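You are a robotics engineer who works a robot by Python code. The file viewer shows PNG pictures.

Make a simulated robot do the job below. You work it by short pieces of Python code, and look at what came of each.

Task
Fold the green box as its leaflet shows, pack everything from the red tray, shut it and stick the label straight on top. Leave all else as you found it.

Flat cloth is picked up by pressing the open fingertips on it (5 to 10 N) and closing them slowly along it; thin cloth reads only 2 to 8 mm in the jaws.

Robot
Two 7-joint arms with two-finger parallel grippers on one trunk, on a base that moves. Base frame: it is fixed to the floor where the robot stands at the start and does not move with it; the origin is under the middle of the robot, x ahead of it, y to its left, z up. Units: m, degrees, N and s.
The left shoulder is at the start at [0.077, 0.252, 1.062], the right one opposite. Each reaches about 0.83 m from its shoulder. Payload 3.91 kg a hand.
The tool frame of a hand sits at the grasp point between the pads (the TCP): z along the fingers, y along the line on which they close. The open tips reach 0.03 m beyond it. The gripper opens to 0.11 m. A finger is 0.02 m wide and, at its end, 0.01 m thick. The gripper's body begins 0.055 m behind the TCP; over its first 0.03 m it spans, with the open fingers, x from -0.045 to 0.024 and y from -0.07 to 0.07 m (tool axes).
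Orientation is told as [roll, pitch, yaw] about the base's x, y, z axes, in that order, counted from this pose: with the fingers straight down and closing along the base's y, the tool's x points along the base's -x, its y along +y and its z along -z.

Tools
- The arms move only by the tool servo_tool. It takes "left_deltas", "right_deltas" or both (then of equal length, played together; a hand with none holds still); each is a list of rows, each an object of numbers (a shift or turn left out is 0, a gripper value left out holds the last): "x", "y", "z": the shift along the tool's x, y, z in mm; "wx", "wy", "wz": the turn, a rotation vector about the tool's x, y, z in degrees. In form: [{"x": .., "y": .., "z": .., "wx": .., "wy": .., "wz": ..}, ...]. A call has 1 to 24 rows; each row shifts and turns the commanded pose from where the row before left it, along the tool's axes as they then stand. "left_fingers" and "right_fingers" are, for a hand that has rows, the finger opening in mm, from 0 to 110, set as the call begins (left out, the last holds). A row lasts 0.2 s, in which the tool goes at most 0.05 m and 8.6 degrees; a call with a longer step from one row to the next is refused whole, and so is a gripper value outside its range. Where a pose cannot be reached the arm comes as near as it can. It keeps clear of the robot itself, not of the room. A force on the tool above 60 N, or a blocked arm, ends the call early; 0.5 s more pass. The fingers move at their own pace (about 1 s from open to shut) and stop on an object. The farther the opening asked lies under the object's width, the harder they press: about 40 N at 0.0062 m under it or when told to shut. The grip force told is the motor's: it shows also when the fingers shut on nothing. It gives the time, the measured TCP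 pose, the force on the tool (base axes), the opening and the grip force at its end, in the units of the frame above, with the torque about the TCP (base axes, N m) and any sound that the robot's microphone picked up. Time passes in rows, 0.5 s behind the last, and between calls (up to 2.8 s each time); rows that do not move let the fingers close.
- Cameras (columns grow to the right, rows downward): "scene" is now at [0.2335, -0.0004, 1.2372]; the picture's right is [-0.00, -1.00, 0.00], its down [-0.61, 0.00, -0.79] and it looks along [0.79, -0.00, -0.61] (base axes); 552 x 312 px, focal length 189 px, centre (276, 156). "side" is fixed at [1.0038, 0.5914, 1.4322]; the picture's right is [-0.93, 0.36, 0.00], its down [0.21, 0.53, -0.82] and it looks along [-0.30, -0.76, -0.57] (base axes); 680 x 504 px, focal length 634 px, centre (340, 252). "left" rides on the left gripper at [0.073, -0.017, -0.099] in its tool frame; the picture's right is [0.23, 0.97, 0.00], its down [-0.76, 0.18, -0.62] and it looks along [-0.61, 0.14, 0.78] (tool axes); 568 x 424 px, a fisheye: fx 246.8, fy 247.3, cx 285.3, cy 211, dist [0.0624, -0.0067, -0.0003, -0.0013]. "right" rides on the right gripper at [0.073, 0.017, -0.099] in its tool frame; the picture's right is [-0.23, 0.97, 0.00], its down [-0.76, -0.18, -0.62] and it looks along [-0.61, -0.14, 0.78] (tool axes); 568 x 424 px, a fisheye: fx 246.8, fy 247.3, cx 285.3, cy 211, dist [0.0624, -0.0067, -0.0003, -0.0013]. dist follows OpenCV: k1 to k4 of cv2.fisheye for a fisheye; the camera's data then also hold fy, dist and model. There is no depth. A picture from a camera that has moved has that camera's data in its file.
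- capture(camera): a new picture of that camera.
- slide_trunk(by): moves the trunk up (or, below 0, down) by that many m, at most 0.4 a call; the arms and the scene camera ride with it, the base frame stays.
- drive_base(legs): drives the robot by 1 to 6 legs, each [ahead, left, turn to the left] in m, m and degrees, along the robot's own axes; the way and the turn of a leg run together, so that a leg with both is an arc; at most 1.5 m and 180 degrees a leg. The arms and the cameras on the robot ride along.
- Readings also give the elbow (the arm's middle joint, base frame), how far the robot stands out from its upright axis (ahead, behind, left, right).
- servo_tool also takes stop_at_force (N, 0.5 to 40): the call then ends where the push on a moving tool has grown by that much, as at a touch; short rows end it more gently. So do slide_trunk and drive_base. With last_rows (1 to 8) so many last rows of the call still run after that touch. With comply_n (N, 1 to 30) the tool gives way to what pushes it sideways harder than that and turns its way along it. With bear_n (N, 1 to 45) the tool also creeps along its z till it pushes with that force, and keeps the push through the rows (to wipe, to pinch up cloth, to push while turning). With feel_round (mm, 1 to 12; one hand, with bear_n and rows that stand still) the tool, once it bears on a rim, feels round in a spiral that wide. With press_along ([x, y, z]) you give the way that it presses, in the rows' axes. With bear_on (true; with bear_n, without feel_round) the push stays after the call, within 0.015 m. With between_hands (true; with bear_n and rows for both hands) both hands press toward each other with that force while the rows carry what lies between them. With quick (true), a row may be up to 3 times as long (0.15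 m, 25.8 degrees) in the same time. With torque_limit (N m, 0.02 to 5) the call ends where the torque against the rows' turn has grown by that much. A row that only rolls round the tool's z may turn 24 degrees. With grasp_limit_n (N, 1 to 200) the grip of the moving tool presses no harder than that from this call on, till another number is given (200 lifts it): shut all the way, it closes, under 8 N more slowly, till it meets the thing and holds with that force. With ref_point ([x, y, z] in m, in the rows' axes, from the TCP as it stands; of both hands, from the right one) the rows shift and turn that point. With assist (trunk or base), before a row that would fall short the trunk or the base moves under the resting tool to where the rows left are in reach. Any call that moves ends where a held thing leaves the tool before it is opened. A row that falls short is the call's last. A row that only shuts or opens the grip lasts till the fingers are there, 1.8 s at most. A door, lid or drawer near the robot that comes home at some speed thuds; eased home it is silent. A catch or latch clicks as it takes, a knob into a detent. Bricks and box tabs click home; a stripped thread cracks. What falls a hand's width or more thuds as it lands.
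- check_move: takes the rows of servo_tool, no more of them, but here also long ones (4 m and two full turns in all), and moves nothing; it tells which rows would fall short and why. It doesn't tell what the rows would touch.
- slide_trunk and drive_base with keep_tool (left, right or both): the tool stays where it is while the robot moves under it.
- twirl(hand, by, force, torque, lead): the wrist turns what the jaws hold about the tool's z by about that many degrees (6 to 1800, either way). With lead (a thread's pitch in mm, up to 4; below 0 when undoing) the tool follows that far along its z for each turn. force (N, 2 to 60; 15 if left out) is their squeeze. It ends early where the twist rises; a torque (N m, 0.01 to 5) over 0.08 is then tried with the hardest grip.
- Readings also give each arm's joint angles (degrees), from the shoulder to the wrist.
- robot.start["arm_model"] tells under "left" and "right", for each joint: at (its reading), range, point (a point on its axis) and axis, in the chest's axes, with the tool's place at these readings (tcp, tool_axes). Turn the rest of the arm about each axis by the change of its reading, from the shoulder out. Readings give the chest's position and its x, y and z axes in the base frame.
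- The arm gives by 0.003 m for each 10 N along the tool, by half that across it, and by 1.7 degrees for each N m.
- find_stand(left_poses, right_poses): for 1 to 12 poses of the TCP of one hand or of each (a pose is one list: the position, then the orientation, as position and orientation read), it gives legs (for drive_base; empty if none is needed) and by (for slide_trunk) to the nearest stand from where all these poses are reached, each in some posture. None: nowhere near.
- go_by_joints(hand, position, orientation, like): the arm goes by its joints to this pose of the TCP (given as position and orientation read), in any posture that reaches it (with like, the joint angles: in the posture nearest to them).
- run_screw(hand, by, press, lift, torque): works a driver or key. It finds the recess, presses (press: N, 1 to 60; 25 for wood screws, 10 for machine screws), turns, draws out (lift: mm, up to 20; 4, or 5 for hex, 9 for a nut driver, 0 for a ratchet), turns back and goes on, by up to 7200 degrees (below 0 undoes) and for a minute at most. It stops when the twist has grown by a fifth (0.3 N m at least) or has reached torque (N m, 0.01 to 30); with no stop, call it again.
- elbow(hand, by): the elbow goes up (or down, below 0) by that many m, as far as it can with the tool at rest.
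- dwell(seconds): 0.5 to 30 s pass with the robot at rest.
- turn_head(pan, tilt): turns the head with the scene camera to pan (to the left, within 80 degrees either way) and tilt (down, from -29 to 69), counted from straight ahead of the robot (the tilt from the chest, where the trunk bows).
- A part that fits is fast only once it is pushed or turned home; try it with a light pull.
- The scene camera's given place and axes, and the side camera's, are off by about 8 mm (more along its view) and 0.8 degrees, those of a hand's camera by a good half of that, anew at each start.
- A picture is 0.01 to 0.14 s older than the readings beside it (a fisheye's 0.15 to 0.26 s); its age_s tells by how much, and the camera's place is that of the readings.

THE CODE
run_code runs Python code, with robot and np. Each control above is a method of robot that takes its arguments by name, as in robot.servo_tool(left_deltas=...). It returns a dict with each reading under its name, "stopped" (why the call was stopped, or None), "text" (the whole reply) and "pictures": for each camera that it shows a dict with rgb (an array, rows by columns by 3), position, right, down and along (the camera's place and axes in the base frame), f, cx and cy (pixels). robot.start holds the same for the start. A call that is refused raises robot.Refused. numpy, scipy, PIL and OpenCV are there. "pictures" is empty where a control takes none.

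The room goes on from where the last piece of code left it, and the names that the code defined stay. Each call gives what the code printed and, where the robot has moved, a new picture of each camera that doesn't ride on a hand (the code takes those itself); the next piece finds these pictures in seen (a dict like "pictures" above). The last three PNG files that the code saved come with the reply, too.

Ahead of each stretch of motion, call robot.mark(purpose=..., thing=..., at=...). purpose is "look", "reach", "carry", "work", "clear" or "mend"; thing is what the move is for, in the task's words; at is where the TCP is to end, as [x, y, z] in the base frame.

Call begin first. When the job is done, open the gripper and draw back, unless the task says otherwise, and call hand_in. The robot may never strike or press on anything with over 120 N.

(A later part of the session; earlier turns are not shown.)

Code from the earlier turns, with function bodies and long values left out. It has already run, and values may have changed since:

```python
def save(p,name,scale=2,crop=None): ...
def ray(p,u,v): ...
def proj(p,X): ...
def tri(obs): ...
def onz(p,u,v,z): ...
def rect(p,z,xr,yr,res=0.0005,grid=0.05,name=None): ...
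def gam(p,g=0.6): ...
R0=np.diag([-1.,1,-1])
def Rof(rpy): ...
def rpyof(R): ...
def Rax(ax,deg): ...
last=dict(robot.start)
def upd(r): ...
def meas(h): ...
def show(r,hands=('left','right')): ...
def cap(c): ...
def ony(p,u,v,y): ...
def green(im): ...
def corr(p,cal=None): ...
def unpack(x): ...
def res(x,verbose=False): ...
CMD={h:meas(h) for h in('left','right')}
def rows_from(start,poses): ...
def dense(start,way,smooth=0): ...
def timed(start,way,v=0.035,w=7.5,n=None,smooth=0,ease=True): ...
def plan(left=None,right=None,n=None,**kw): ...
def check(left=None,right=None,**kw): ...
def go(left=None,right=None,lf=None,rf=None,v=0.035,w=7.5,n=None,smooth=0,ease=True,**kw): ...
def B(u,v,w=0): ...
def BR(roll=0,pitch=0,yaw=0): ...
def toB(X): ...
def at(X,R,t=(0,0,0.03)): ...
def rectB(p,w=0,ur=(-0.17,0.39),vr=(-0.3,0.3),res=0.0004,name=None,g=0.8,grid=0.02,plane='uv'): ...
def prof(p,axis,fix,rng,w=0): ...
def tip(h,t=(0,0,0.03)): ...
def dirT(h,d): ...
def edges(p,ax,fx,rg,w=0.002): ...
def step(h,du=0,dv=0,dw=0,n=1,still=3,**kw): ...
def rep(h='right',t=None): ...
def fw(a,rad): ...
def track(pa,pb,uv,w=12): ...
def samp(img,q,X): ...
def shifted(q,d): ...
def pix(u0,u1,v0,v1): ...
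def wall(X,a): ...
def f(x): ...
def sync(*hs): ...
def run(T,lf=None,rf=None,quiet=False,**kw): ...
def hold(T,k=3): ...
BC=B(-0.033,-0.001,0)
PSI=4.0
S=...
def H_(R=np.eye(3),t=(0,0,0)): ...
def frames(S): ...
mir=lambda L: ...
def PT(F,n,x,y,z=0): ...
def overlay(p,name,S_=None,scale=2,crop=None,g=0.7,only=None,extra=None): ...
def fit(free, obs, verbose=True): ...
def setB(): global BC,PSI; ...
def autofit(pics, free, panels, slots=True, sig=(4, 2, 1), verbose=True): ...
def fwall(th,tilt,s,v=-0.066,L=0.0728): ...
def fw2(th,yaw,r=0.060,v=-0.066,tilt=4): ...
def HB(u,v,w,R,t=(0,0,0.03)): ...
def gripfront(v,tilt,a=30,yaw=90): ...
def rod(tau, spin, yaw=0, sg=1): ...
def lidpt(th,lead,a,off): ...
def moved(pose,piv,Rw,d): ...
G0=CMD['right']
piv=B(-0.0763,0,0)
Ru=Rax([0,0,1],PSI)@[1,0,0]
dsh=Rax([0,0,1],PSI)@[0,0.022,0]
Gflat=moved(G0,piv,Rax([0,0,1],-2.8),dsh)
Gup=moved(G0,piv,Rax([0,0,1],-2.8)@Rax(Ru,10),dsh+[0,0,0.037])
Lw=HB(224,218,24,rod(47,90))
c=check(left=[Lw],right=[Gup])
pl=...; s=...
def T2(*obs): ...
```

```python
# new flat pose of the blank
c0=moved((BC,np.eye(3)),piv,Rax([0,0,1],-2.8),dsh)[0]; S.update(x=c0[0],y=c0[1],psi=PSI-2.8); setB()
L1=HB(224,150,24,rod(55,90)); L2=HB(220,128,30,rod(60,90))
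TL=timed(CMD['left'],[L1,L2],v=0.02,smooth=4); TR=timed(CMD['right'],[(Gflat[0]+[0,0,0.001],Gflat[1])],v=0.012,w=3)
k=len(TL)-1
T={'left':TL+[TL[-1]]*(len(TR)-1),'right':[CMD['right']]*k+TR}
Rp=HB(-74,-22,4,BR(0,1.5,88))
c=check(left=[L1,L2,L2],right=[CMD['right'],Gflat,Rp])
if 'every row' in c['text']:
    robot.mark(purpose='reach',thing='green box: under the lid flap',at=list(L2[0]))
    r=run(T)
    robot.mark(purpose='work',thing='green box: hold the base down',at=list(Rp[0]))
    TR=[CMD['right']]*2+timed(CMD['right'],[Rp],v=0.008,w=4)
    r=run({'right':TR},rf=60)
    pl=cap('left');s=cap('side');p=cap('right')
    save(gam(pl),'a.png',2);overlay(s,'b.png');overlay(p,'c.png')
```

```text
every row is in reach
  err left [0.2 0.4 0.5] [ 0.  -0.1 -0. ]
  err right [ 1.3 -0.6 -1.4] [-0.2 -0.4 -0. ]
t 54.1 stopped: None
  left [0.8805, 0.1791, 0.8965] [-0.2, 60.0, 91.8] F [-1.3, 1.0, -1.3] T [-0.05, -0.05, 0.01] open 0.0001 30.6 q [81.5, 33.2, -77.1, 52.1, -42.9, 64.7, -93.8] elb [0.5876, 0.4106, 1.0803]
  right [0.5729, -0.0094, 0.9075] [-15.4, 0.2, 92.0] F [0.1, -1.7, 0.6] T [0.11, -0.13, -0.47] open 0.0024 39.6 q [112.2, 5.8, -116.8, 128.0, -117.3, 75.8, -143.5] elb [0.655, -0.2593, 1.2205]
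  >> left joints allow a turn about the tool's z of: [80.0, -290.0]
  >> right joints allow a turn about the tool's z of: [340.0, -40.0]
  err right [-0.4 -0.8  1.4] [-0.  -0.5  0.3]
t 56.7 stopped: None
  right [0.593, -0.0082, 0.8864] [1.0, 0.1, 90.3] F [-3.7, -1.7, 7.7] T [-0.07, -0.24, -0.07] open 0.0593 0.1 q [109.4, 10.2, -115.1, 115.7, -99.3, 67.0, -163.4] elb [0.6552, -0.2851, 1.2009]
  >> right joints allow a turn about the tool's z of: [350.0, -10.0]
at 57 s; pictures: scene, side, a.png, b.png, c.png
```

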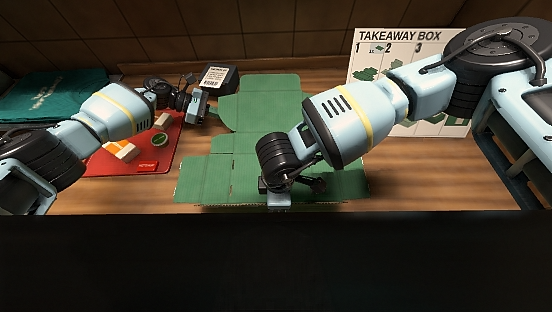

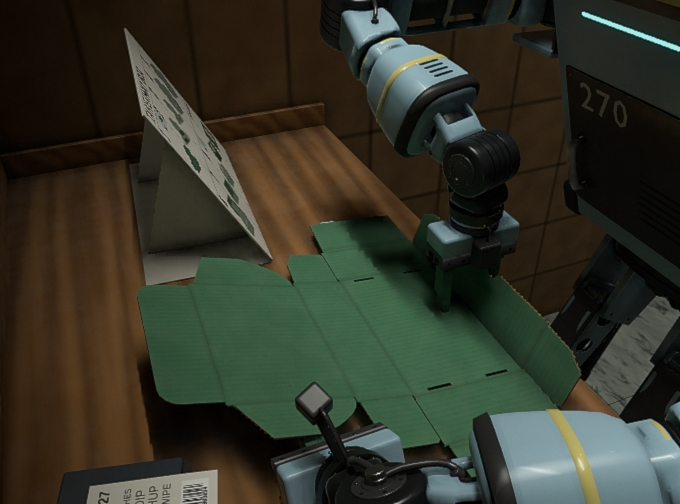

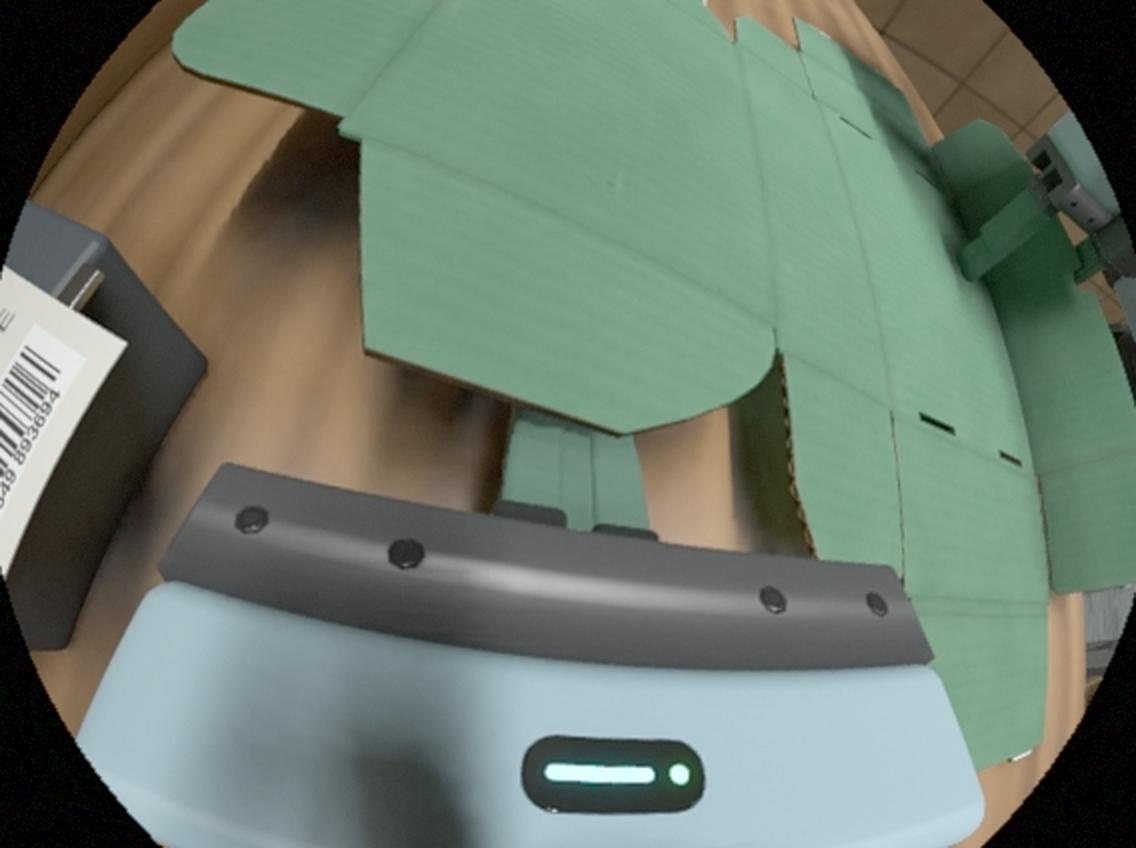

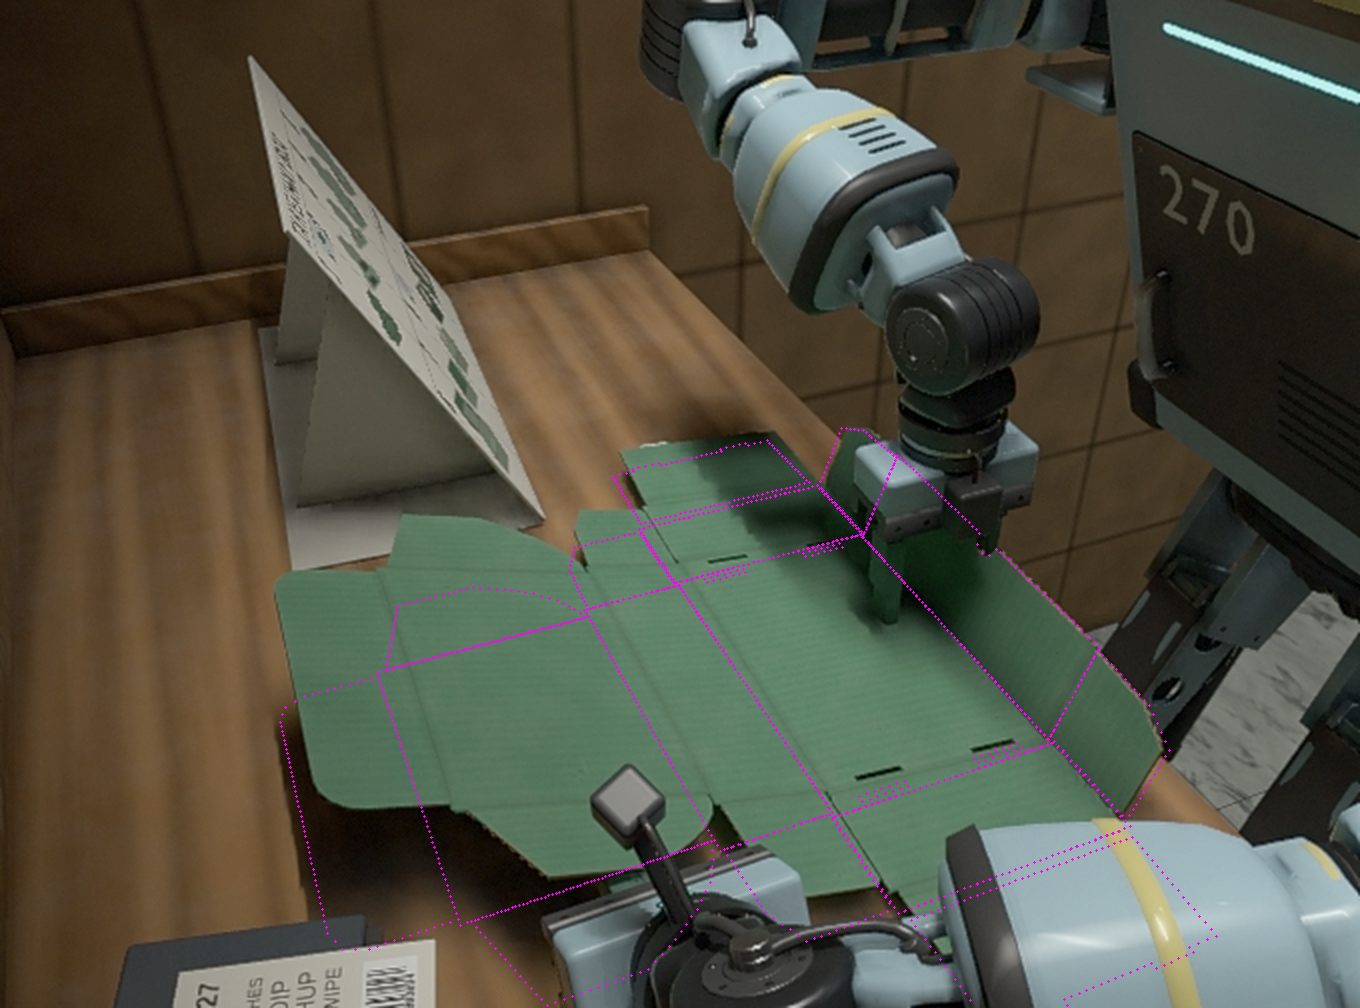

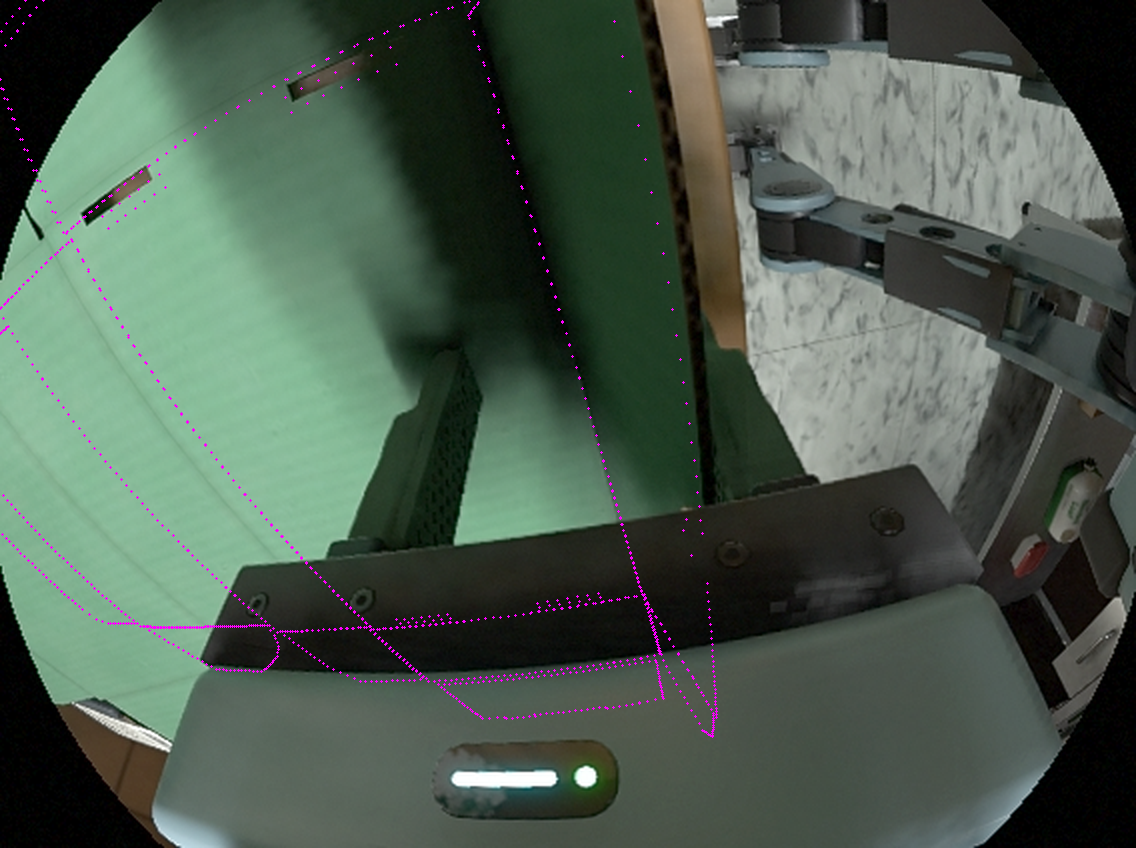

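```python
r=upd(robot.servo_tool(right_deltas=[{'z':4},{'z':3},{'z':2},{},{},{}],bear_n=30,bear_on=True)); show(r); sync('right'); print(tip('right',(0,-0.03,0.03)))
pl=cap('left');s=cap('side');p=cap('right')
autofit([s,p],['x','y','psi'],['inR','eFL'])
S.update(back=15,lid=5); autofit([s],['back'],['eBR'],slots=False); autofit([s],['lid'],['tuck','flapR'],slots=False,sig=(8,4,2))
overlay(pl,'a.png');overlay(s,'b.png');overlay(p,'c.png')
```

```text
t 58.0 stopped: None
  left [0.8796, 0.1786, 0.8957] [-0.2, 59.8, 92.0] F [1.4, 1.0, -1.7] T [0.02, -0.01, -0.01] open 0.0001 31.1 q [81.6, 33.2, -77.1, 52.1, -42.9, 64.7, -93.7] elb [0.5853, 0.4095, 1.0837]
  right [0.5931, -0.0091, 0.882] [-0.2, 0.2, 90.2] F [-5.8, -6.8, 28.9] T [-0.15, -0.82, -0.13] open 0.059 0.1 q [109.1, 9.8, -115.7, 115.9, -101.3, 67.1, -161.8] elb [0.6539, -0.2815, 1.1984]
  >> right joints allow a turn about the tool's z of: [360.0, -10.0]
[-43.5 -24.8   1.1]
{'x': 0.6663, 'y': 0.0144, 'psi': 0.3632} 108.4
{'back': 13.1875} 11.2
{'lid': 3.2188} 71.2
at 58 s; pictures: scene, side, a.png, b.png, c.png
```

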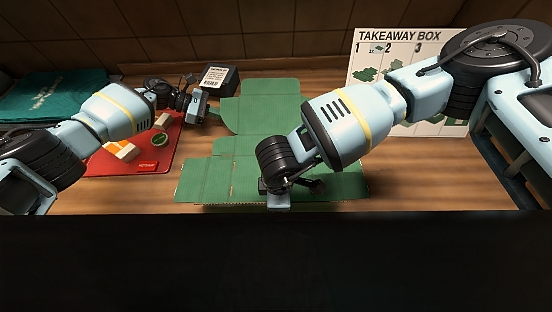

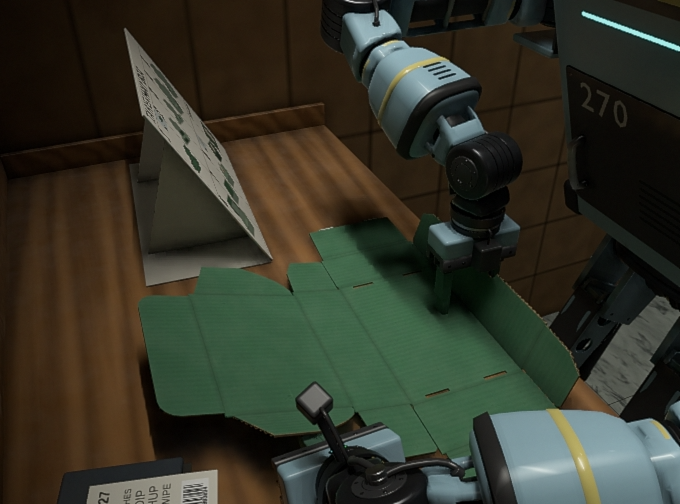

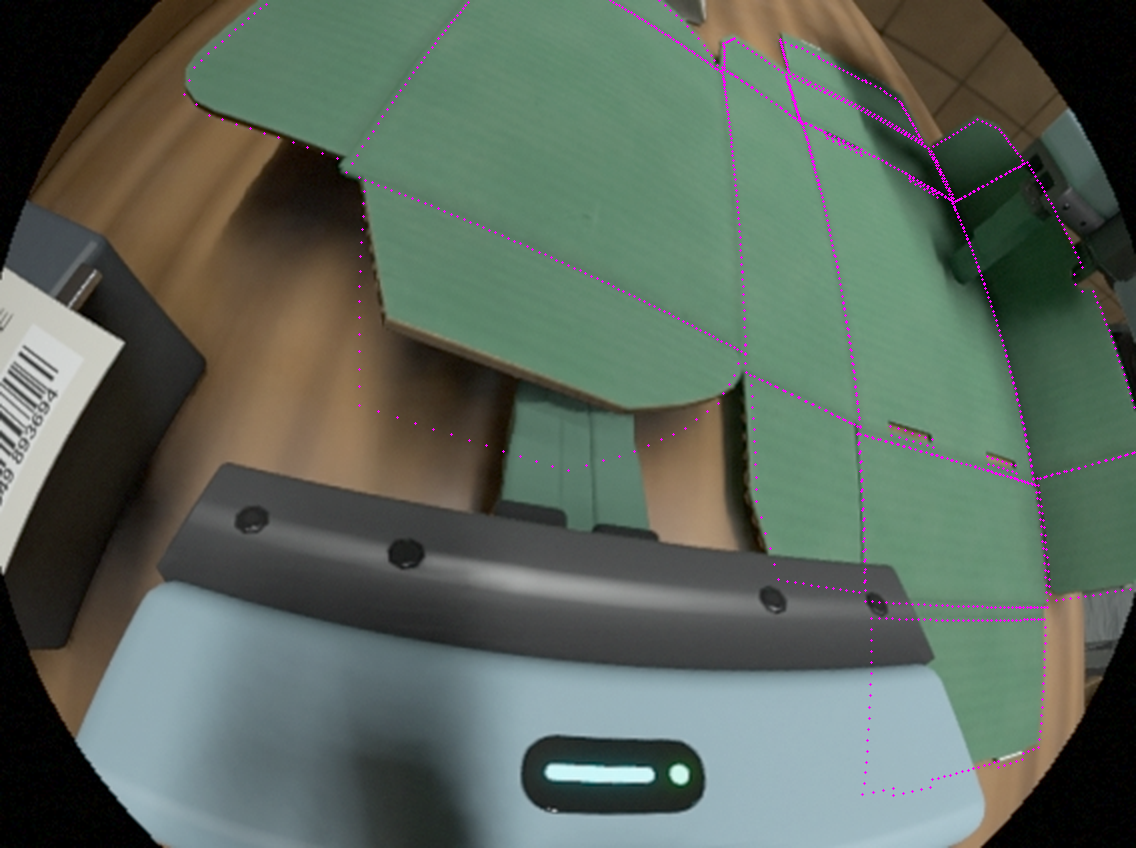

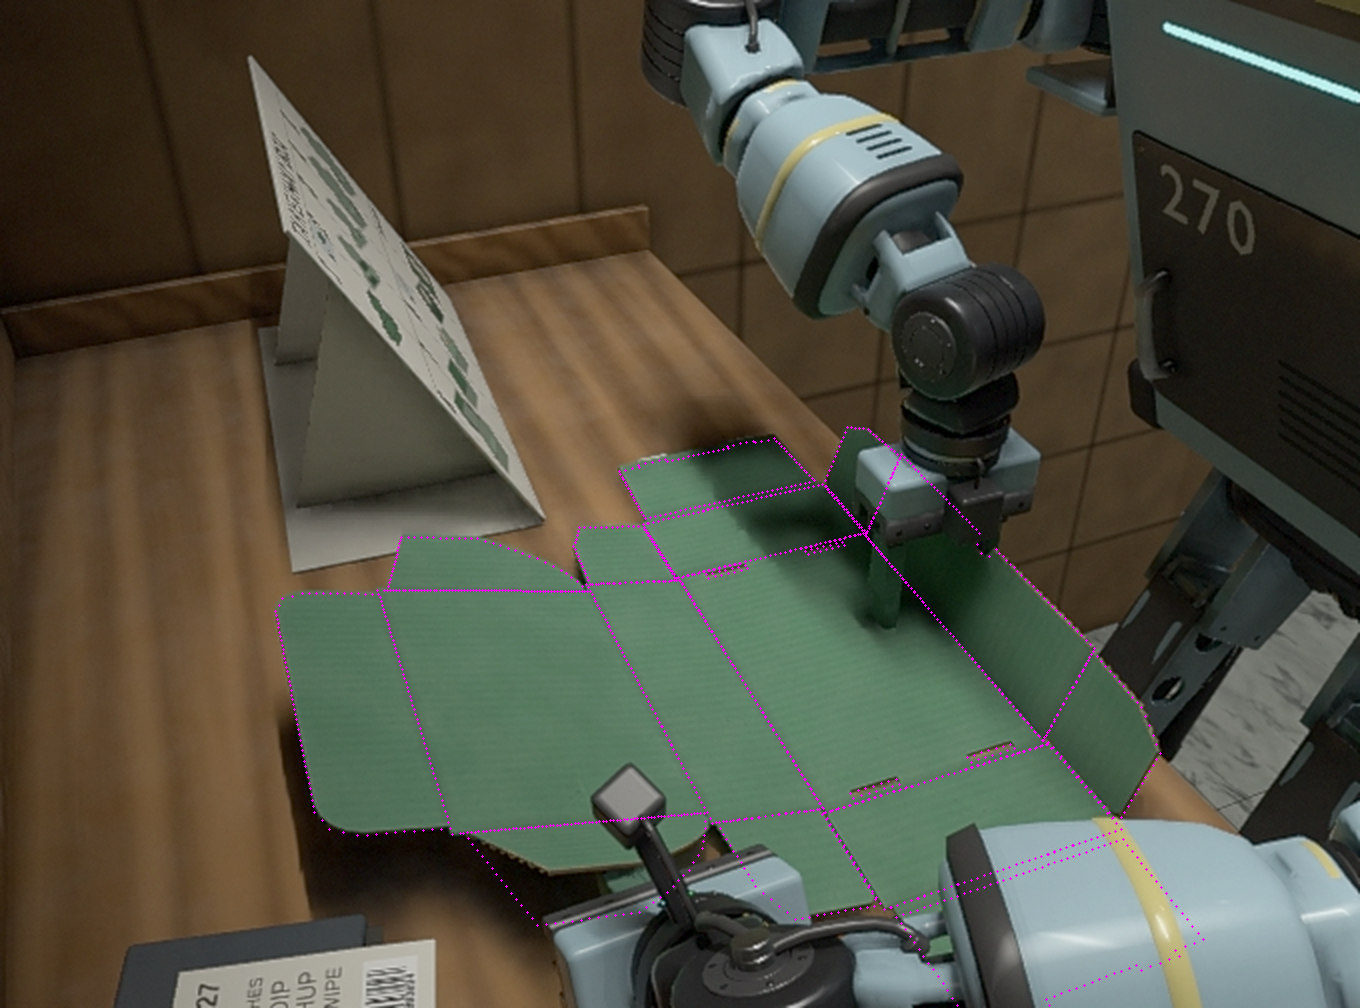

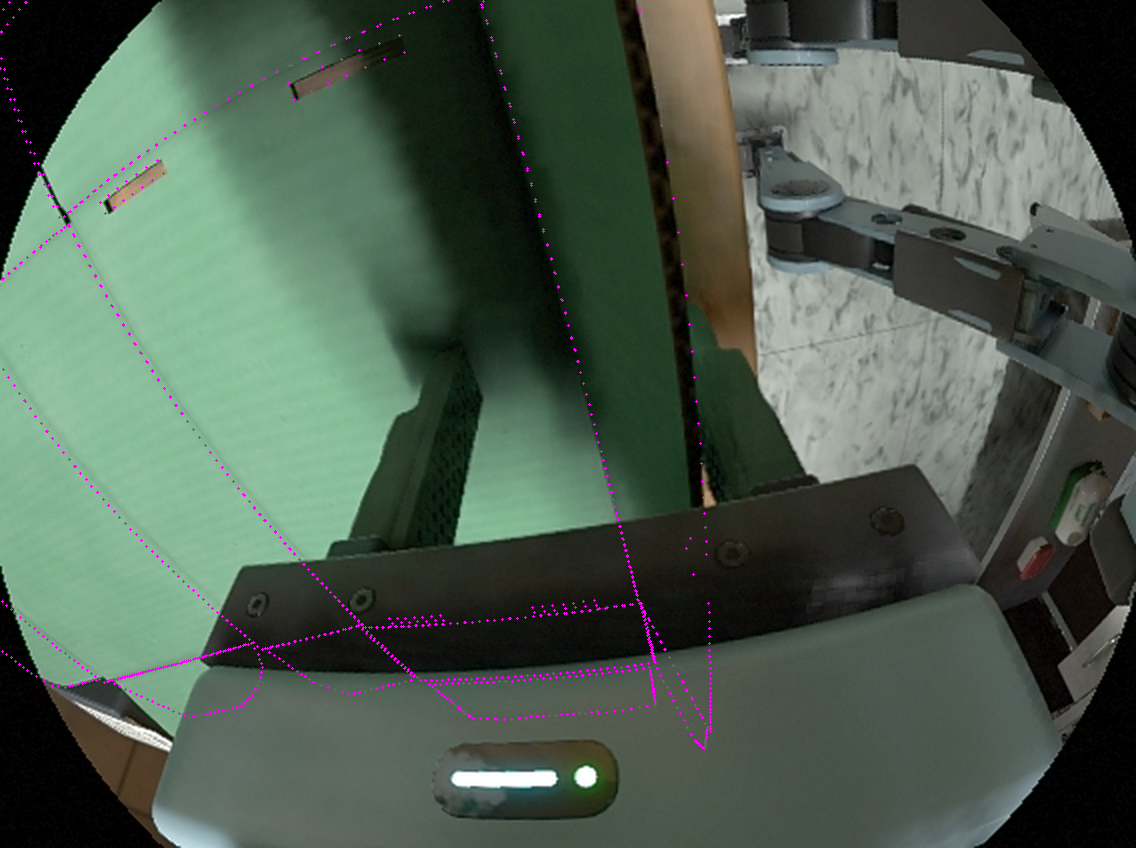

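```python
setB(); print(tip('left'))
def rodlid(th,lead,a,tau,v):
    l=np.radians(th+lead); off=10*(abs(np.cos(l))*np.sin(np.radians(tau))+abs(np.sin(l)))+1.2
    u,w=lidpt(th,lead,a,off); return HB(u,v,w,rod(tau,90))
way=[rodlid(*x) for x in[(16,4,68,63,116),(22,5,60,68,106),(30,7,54,72,103),(40,8,50,76,103),(52,9,46,78,103),(64,9,44,79,103),(76,9,42,79,103),(88,9,40,79,103),(95,9,38,79,103)]]
c=check(left=way)
if 'every row' in c['text']:
    robot.mark(purpose='work',thing='green box: fold the back wall up',at=list(way[-1][0]))
    r=run(hold(plan(left=way,v=0.014,smooth=2),2)); print(last['right_contact_force'],tip('left'))
    pl=cap('left');s=cap('side');p=cap('right')
    S.update(back=95,lid=9,flapL=5)
    overlay(pl,'a.png');overlay(s,'b.png');overlay(p,'c.png')
```

```text
[215.2 136.9  29.6]
every row is in reach
  err left [ 0.1 -0.1  0.1] [ 0.4 -0.1  0.1]
t 61.5 stopped: None
  left [0.7392, 0.1473, 0.969] [-0.7, 78.6, 89.8] F [2.3, 2.2, 0.3] T [0.02, -0.05, 0.04] open 0.0001 31.4 q [66.7, 54.1, -67.8, 96.6, -31.3, 48.7, -93.2] elb [0.4875, 0.5054, 1.0749]
  >> left joints allow a turn about the tool's z of: [100.0, -310.0]
[-2.2, -6.3, 30.1] [ 73.9 103.  112.1]
at 62 s; pictures: scene, side, a.png, b.png, c.png
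```

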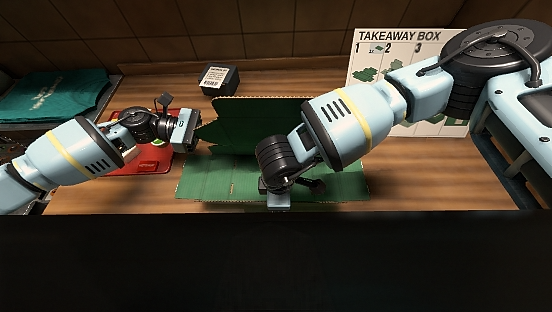

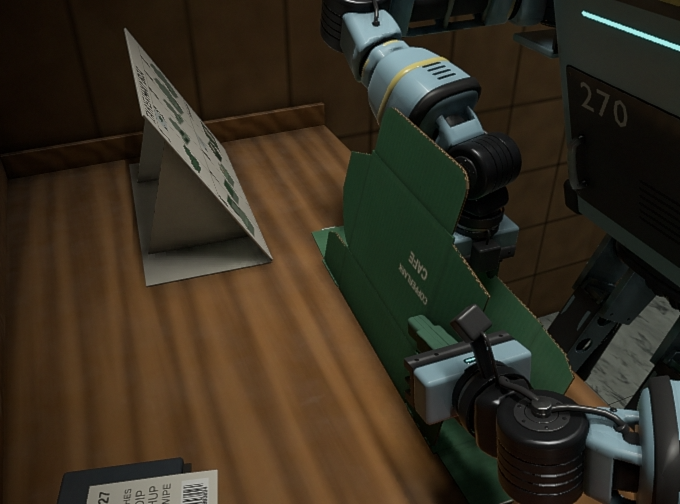

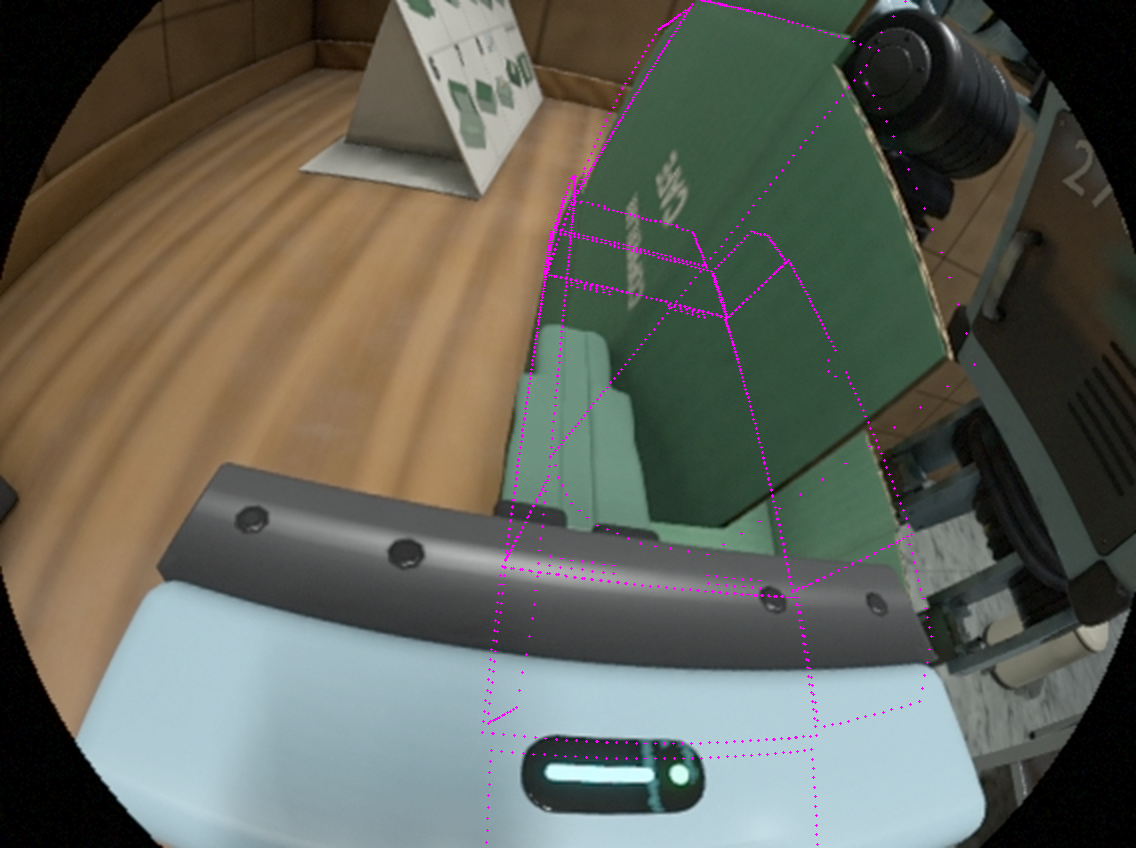

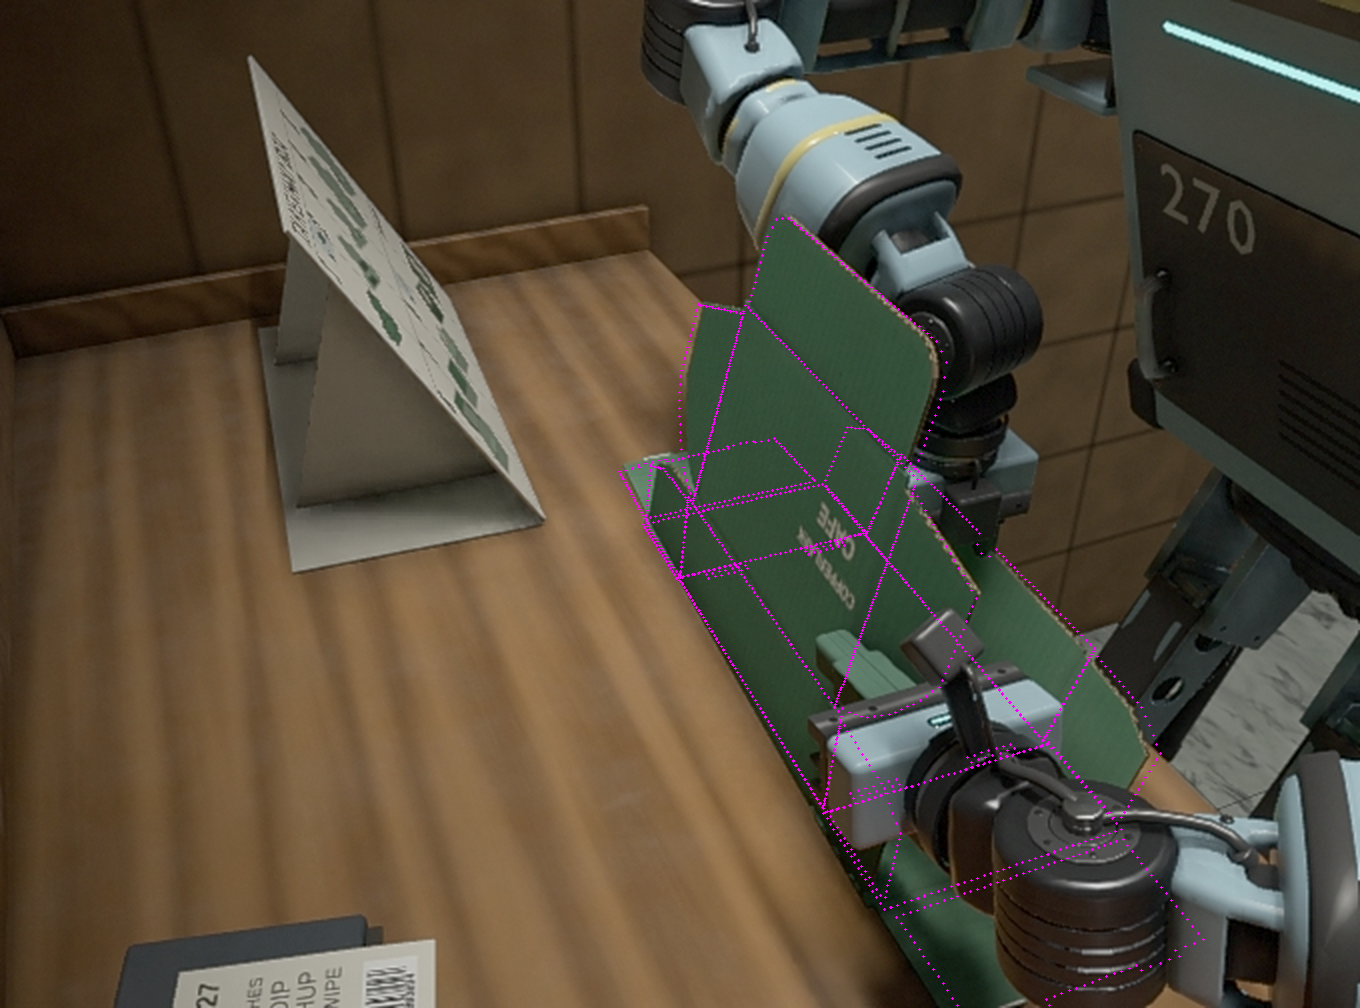

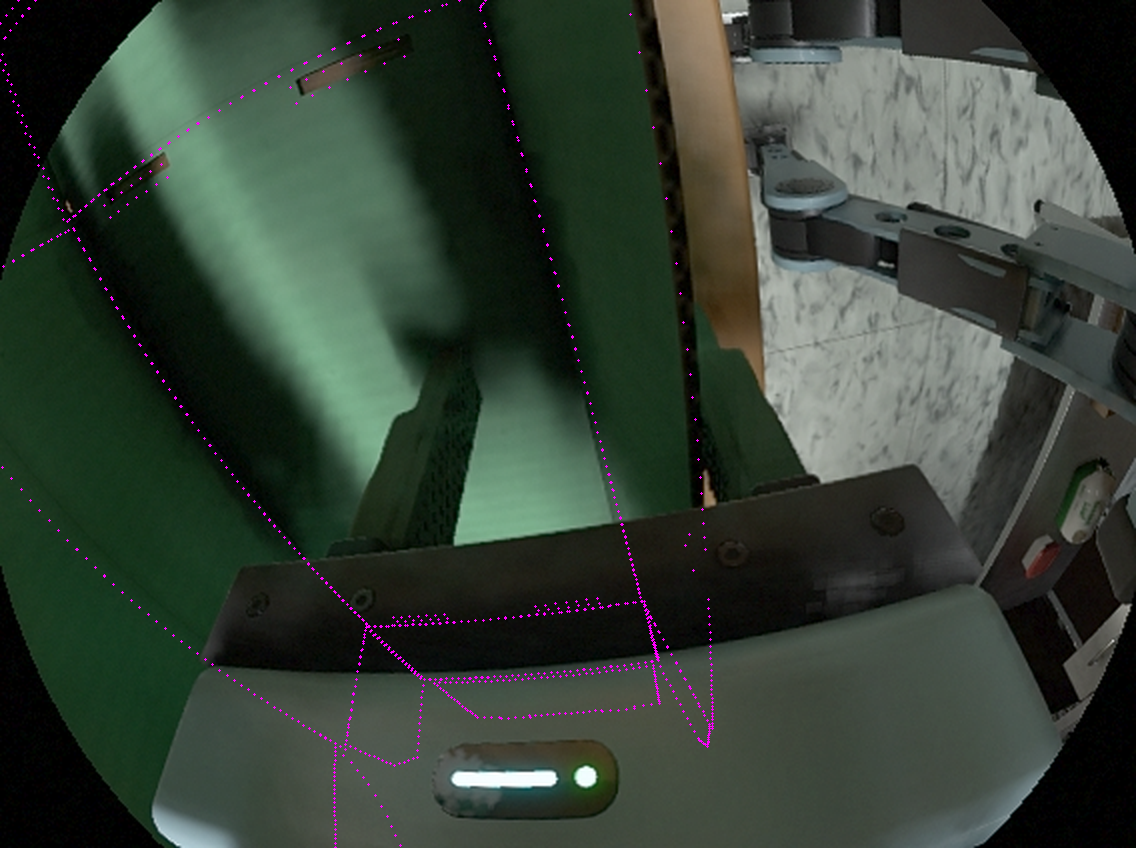

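```python
autofit([s,p],['x','y','psi'],['eFL'],sig=(2,1)); setB()
way=[rodlid(*x) for x in[(102,5,34,79,102),(109,-3,30,79,102),(116,-12,27,79,102),(123,-21,25,79,102),(128,-27,24,79,102)]]
c=check(left=way)
if 'every row' in c['text']:
    r=run(hold(plan(left=way,v=0.009),3)); print(last['right_contact_force'],tip('left'))
    pl=cap('left');s=cap('side');p=cap('right')
    S.update(back=128,lid=-27,flapL=5)
    overlay(pl,'a.png');overlay(s,'b.png');overlay(p,'c.png')
```

```text
{'x': 0.6683, 'y': 0.0124, 'psi': -1.9273} 40.2
every row is in reach
  err left [ 0.8 -1.7  6. ] [-0.3 -0.1  0.6]
t 63.4 stopped: None
  left [0.7133, 0.1407, 0.9458] [-0.8, 79.3, 87.9] F [5.9, -0.6, 6.7] T [-0.2, -0.01, 0.13] open 0.0001 30.9 q [63.3, 54.4, -69.1, 97.9, -30.1, 48.3, -98.0] elb [0.4798, 0.5047, 1.0616]
  >> left joints allow a turn about the tool's z of: [90.0, -320.0]
[-0.6, -4.6, 30.1] [ 41.  100.3  89.2]
at 63 s; pictures: scene, side, a.png, b.png, c.png
```

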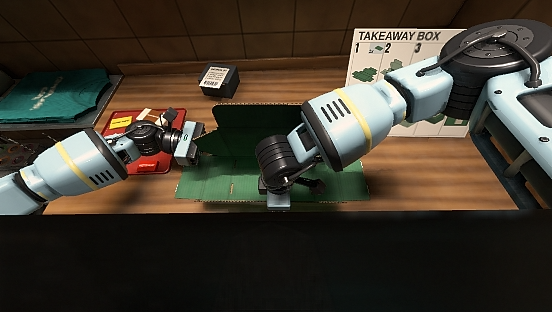

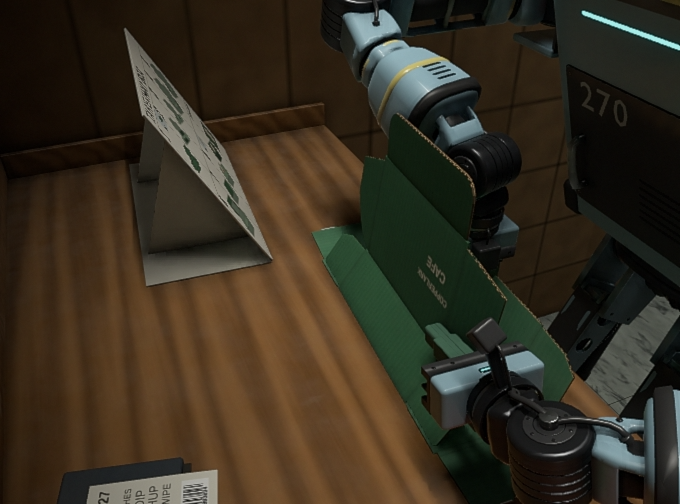

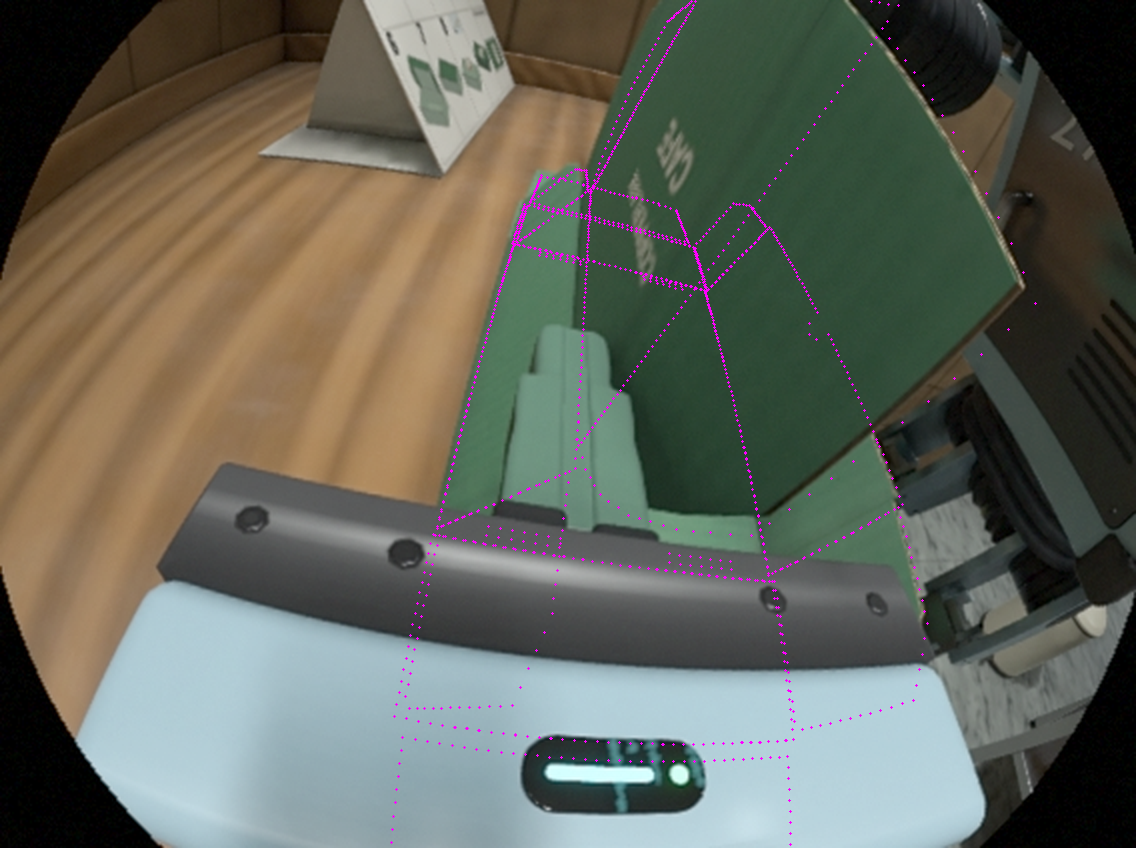

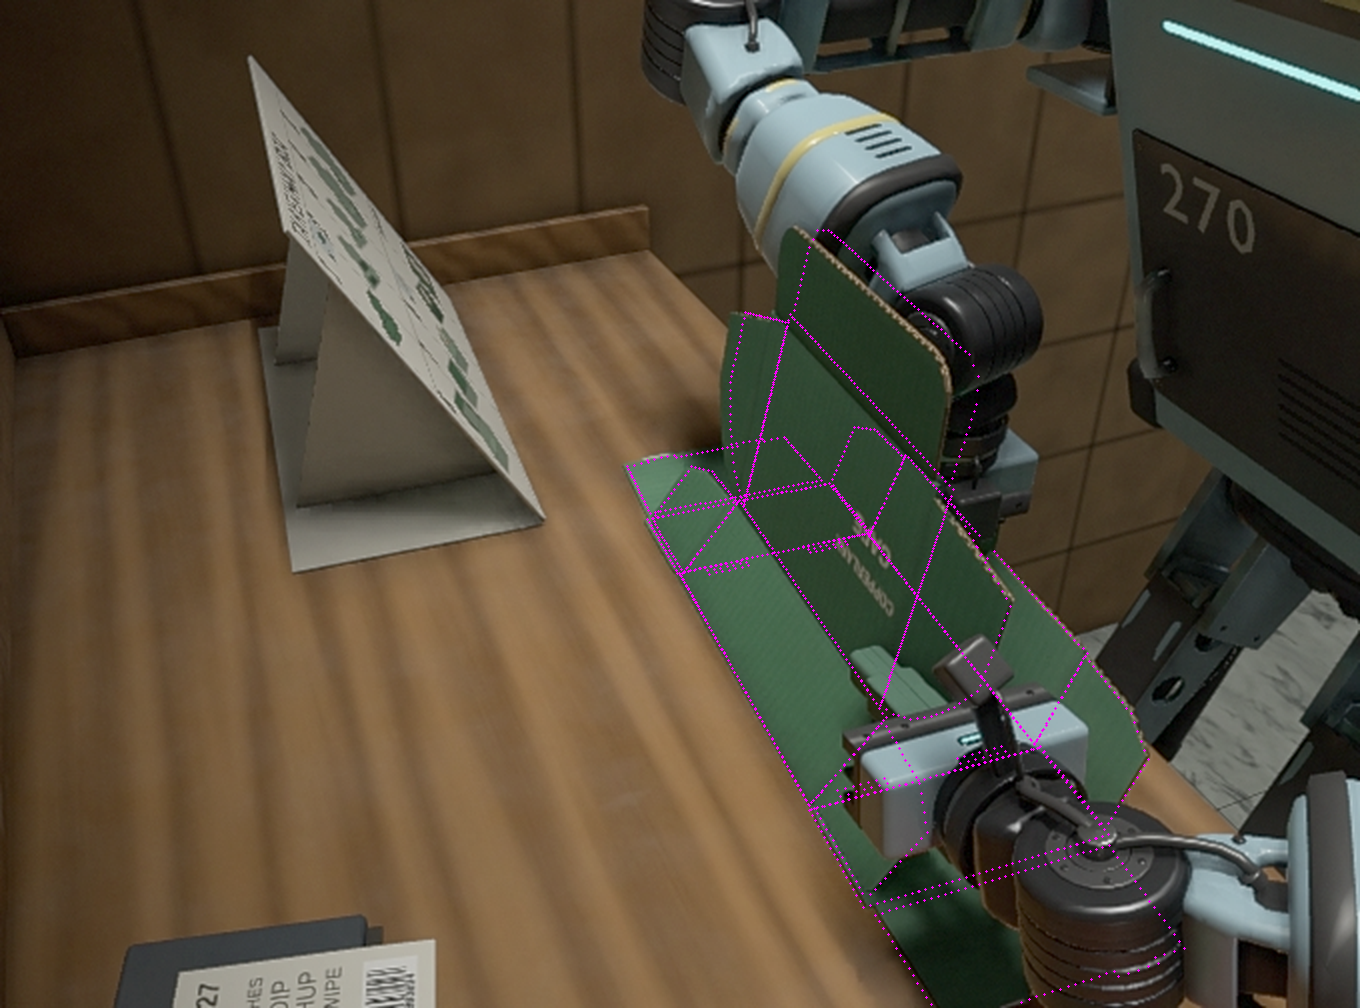

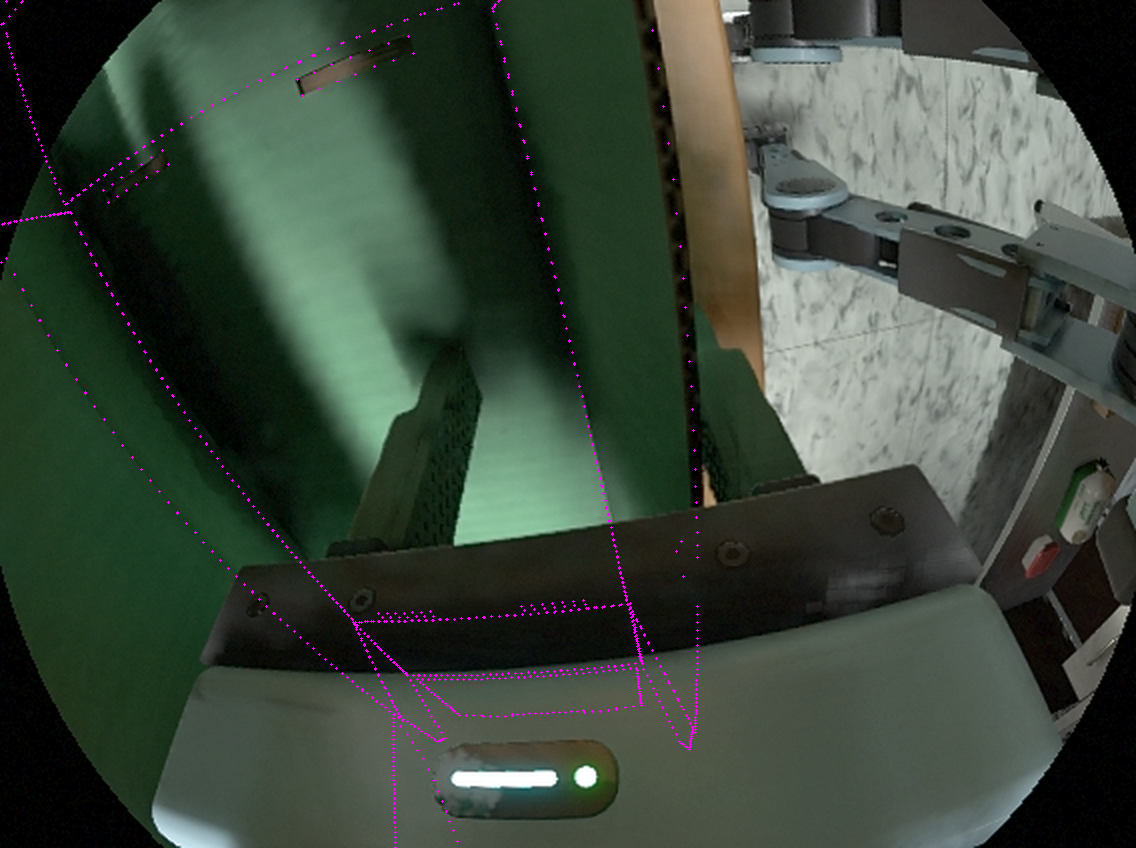

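```python
way=[rodlid(*x) for x in[(118,-14,28,79,102),(105,-3,30,79,102),(90,0,30,79,103),(72,0,30,79,105),(60,0,28,77,115)]]+[HB(128,152,68,rod(66,55)),HB(112,176,32,rod(45,5))]
c=check(left=way)
if 'every row' in c['text']:
    robot.mark(purpose='reach',thing='green box: back left ear',at=list(way[-1][0]))
    r=run(plan(left=way,v=0.025,smooth=6)); print(last['right_contact_force'],tip('left'))
    pl=cap('left');s=cap('side');p=cap('right')
    S.update(back=68,lid=-5,flapL=5,psi=-0.5)
    autofit([s],['back','lid'],['eBR','tuck','flapR'],slots=False,sig=(8,4,2))
    overlay(pl,'a.png');overlay(s,'b.png');overlay(p,'c.png')
```

```text
every row is in reach
  err left [-0.   0.3  1.2] [-0.   0.2  0.1]
t 68.1 stopped: None
  left [0.7868, 0.206, 0.9054] [-44.9, 3.7, 1.7] F [-0.8, 0.6, -0.3] T [0.03, 0.03, -0.03] open 0.0001 31.6 q [75.8, 49.6, -70.5, 86.1, -67.6, 62.3, -156.1] elb [0.5264, 0.4854, 1.0878]
  >> left joints allow a turn about the tool's z of: [10.0, -360.0]
[-1.7, -4.1, 28.7] [111.9 176.3  33.2]
{'back': 150.1728, 'lid': -103.149} 5.1
at 68 s; pictures: scene, side, a.png, b.png, c.png
```

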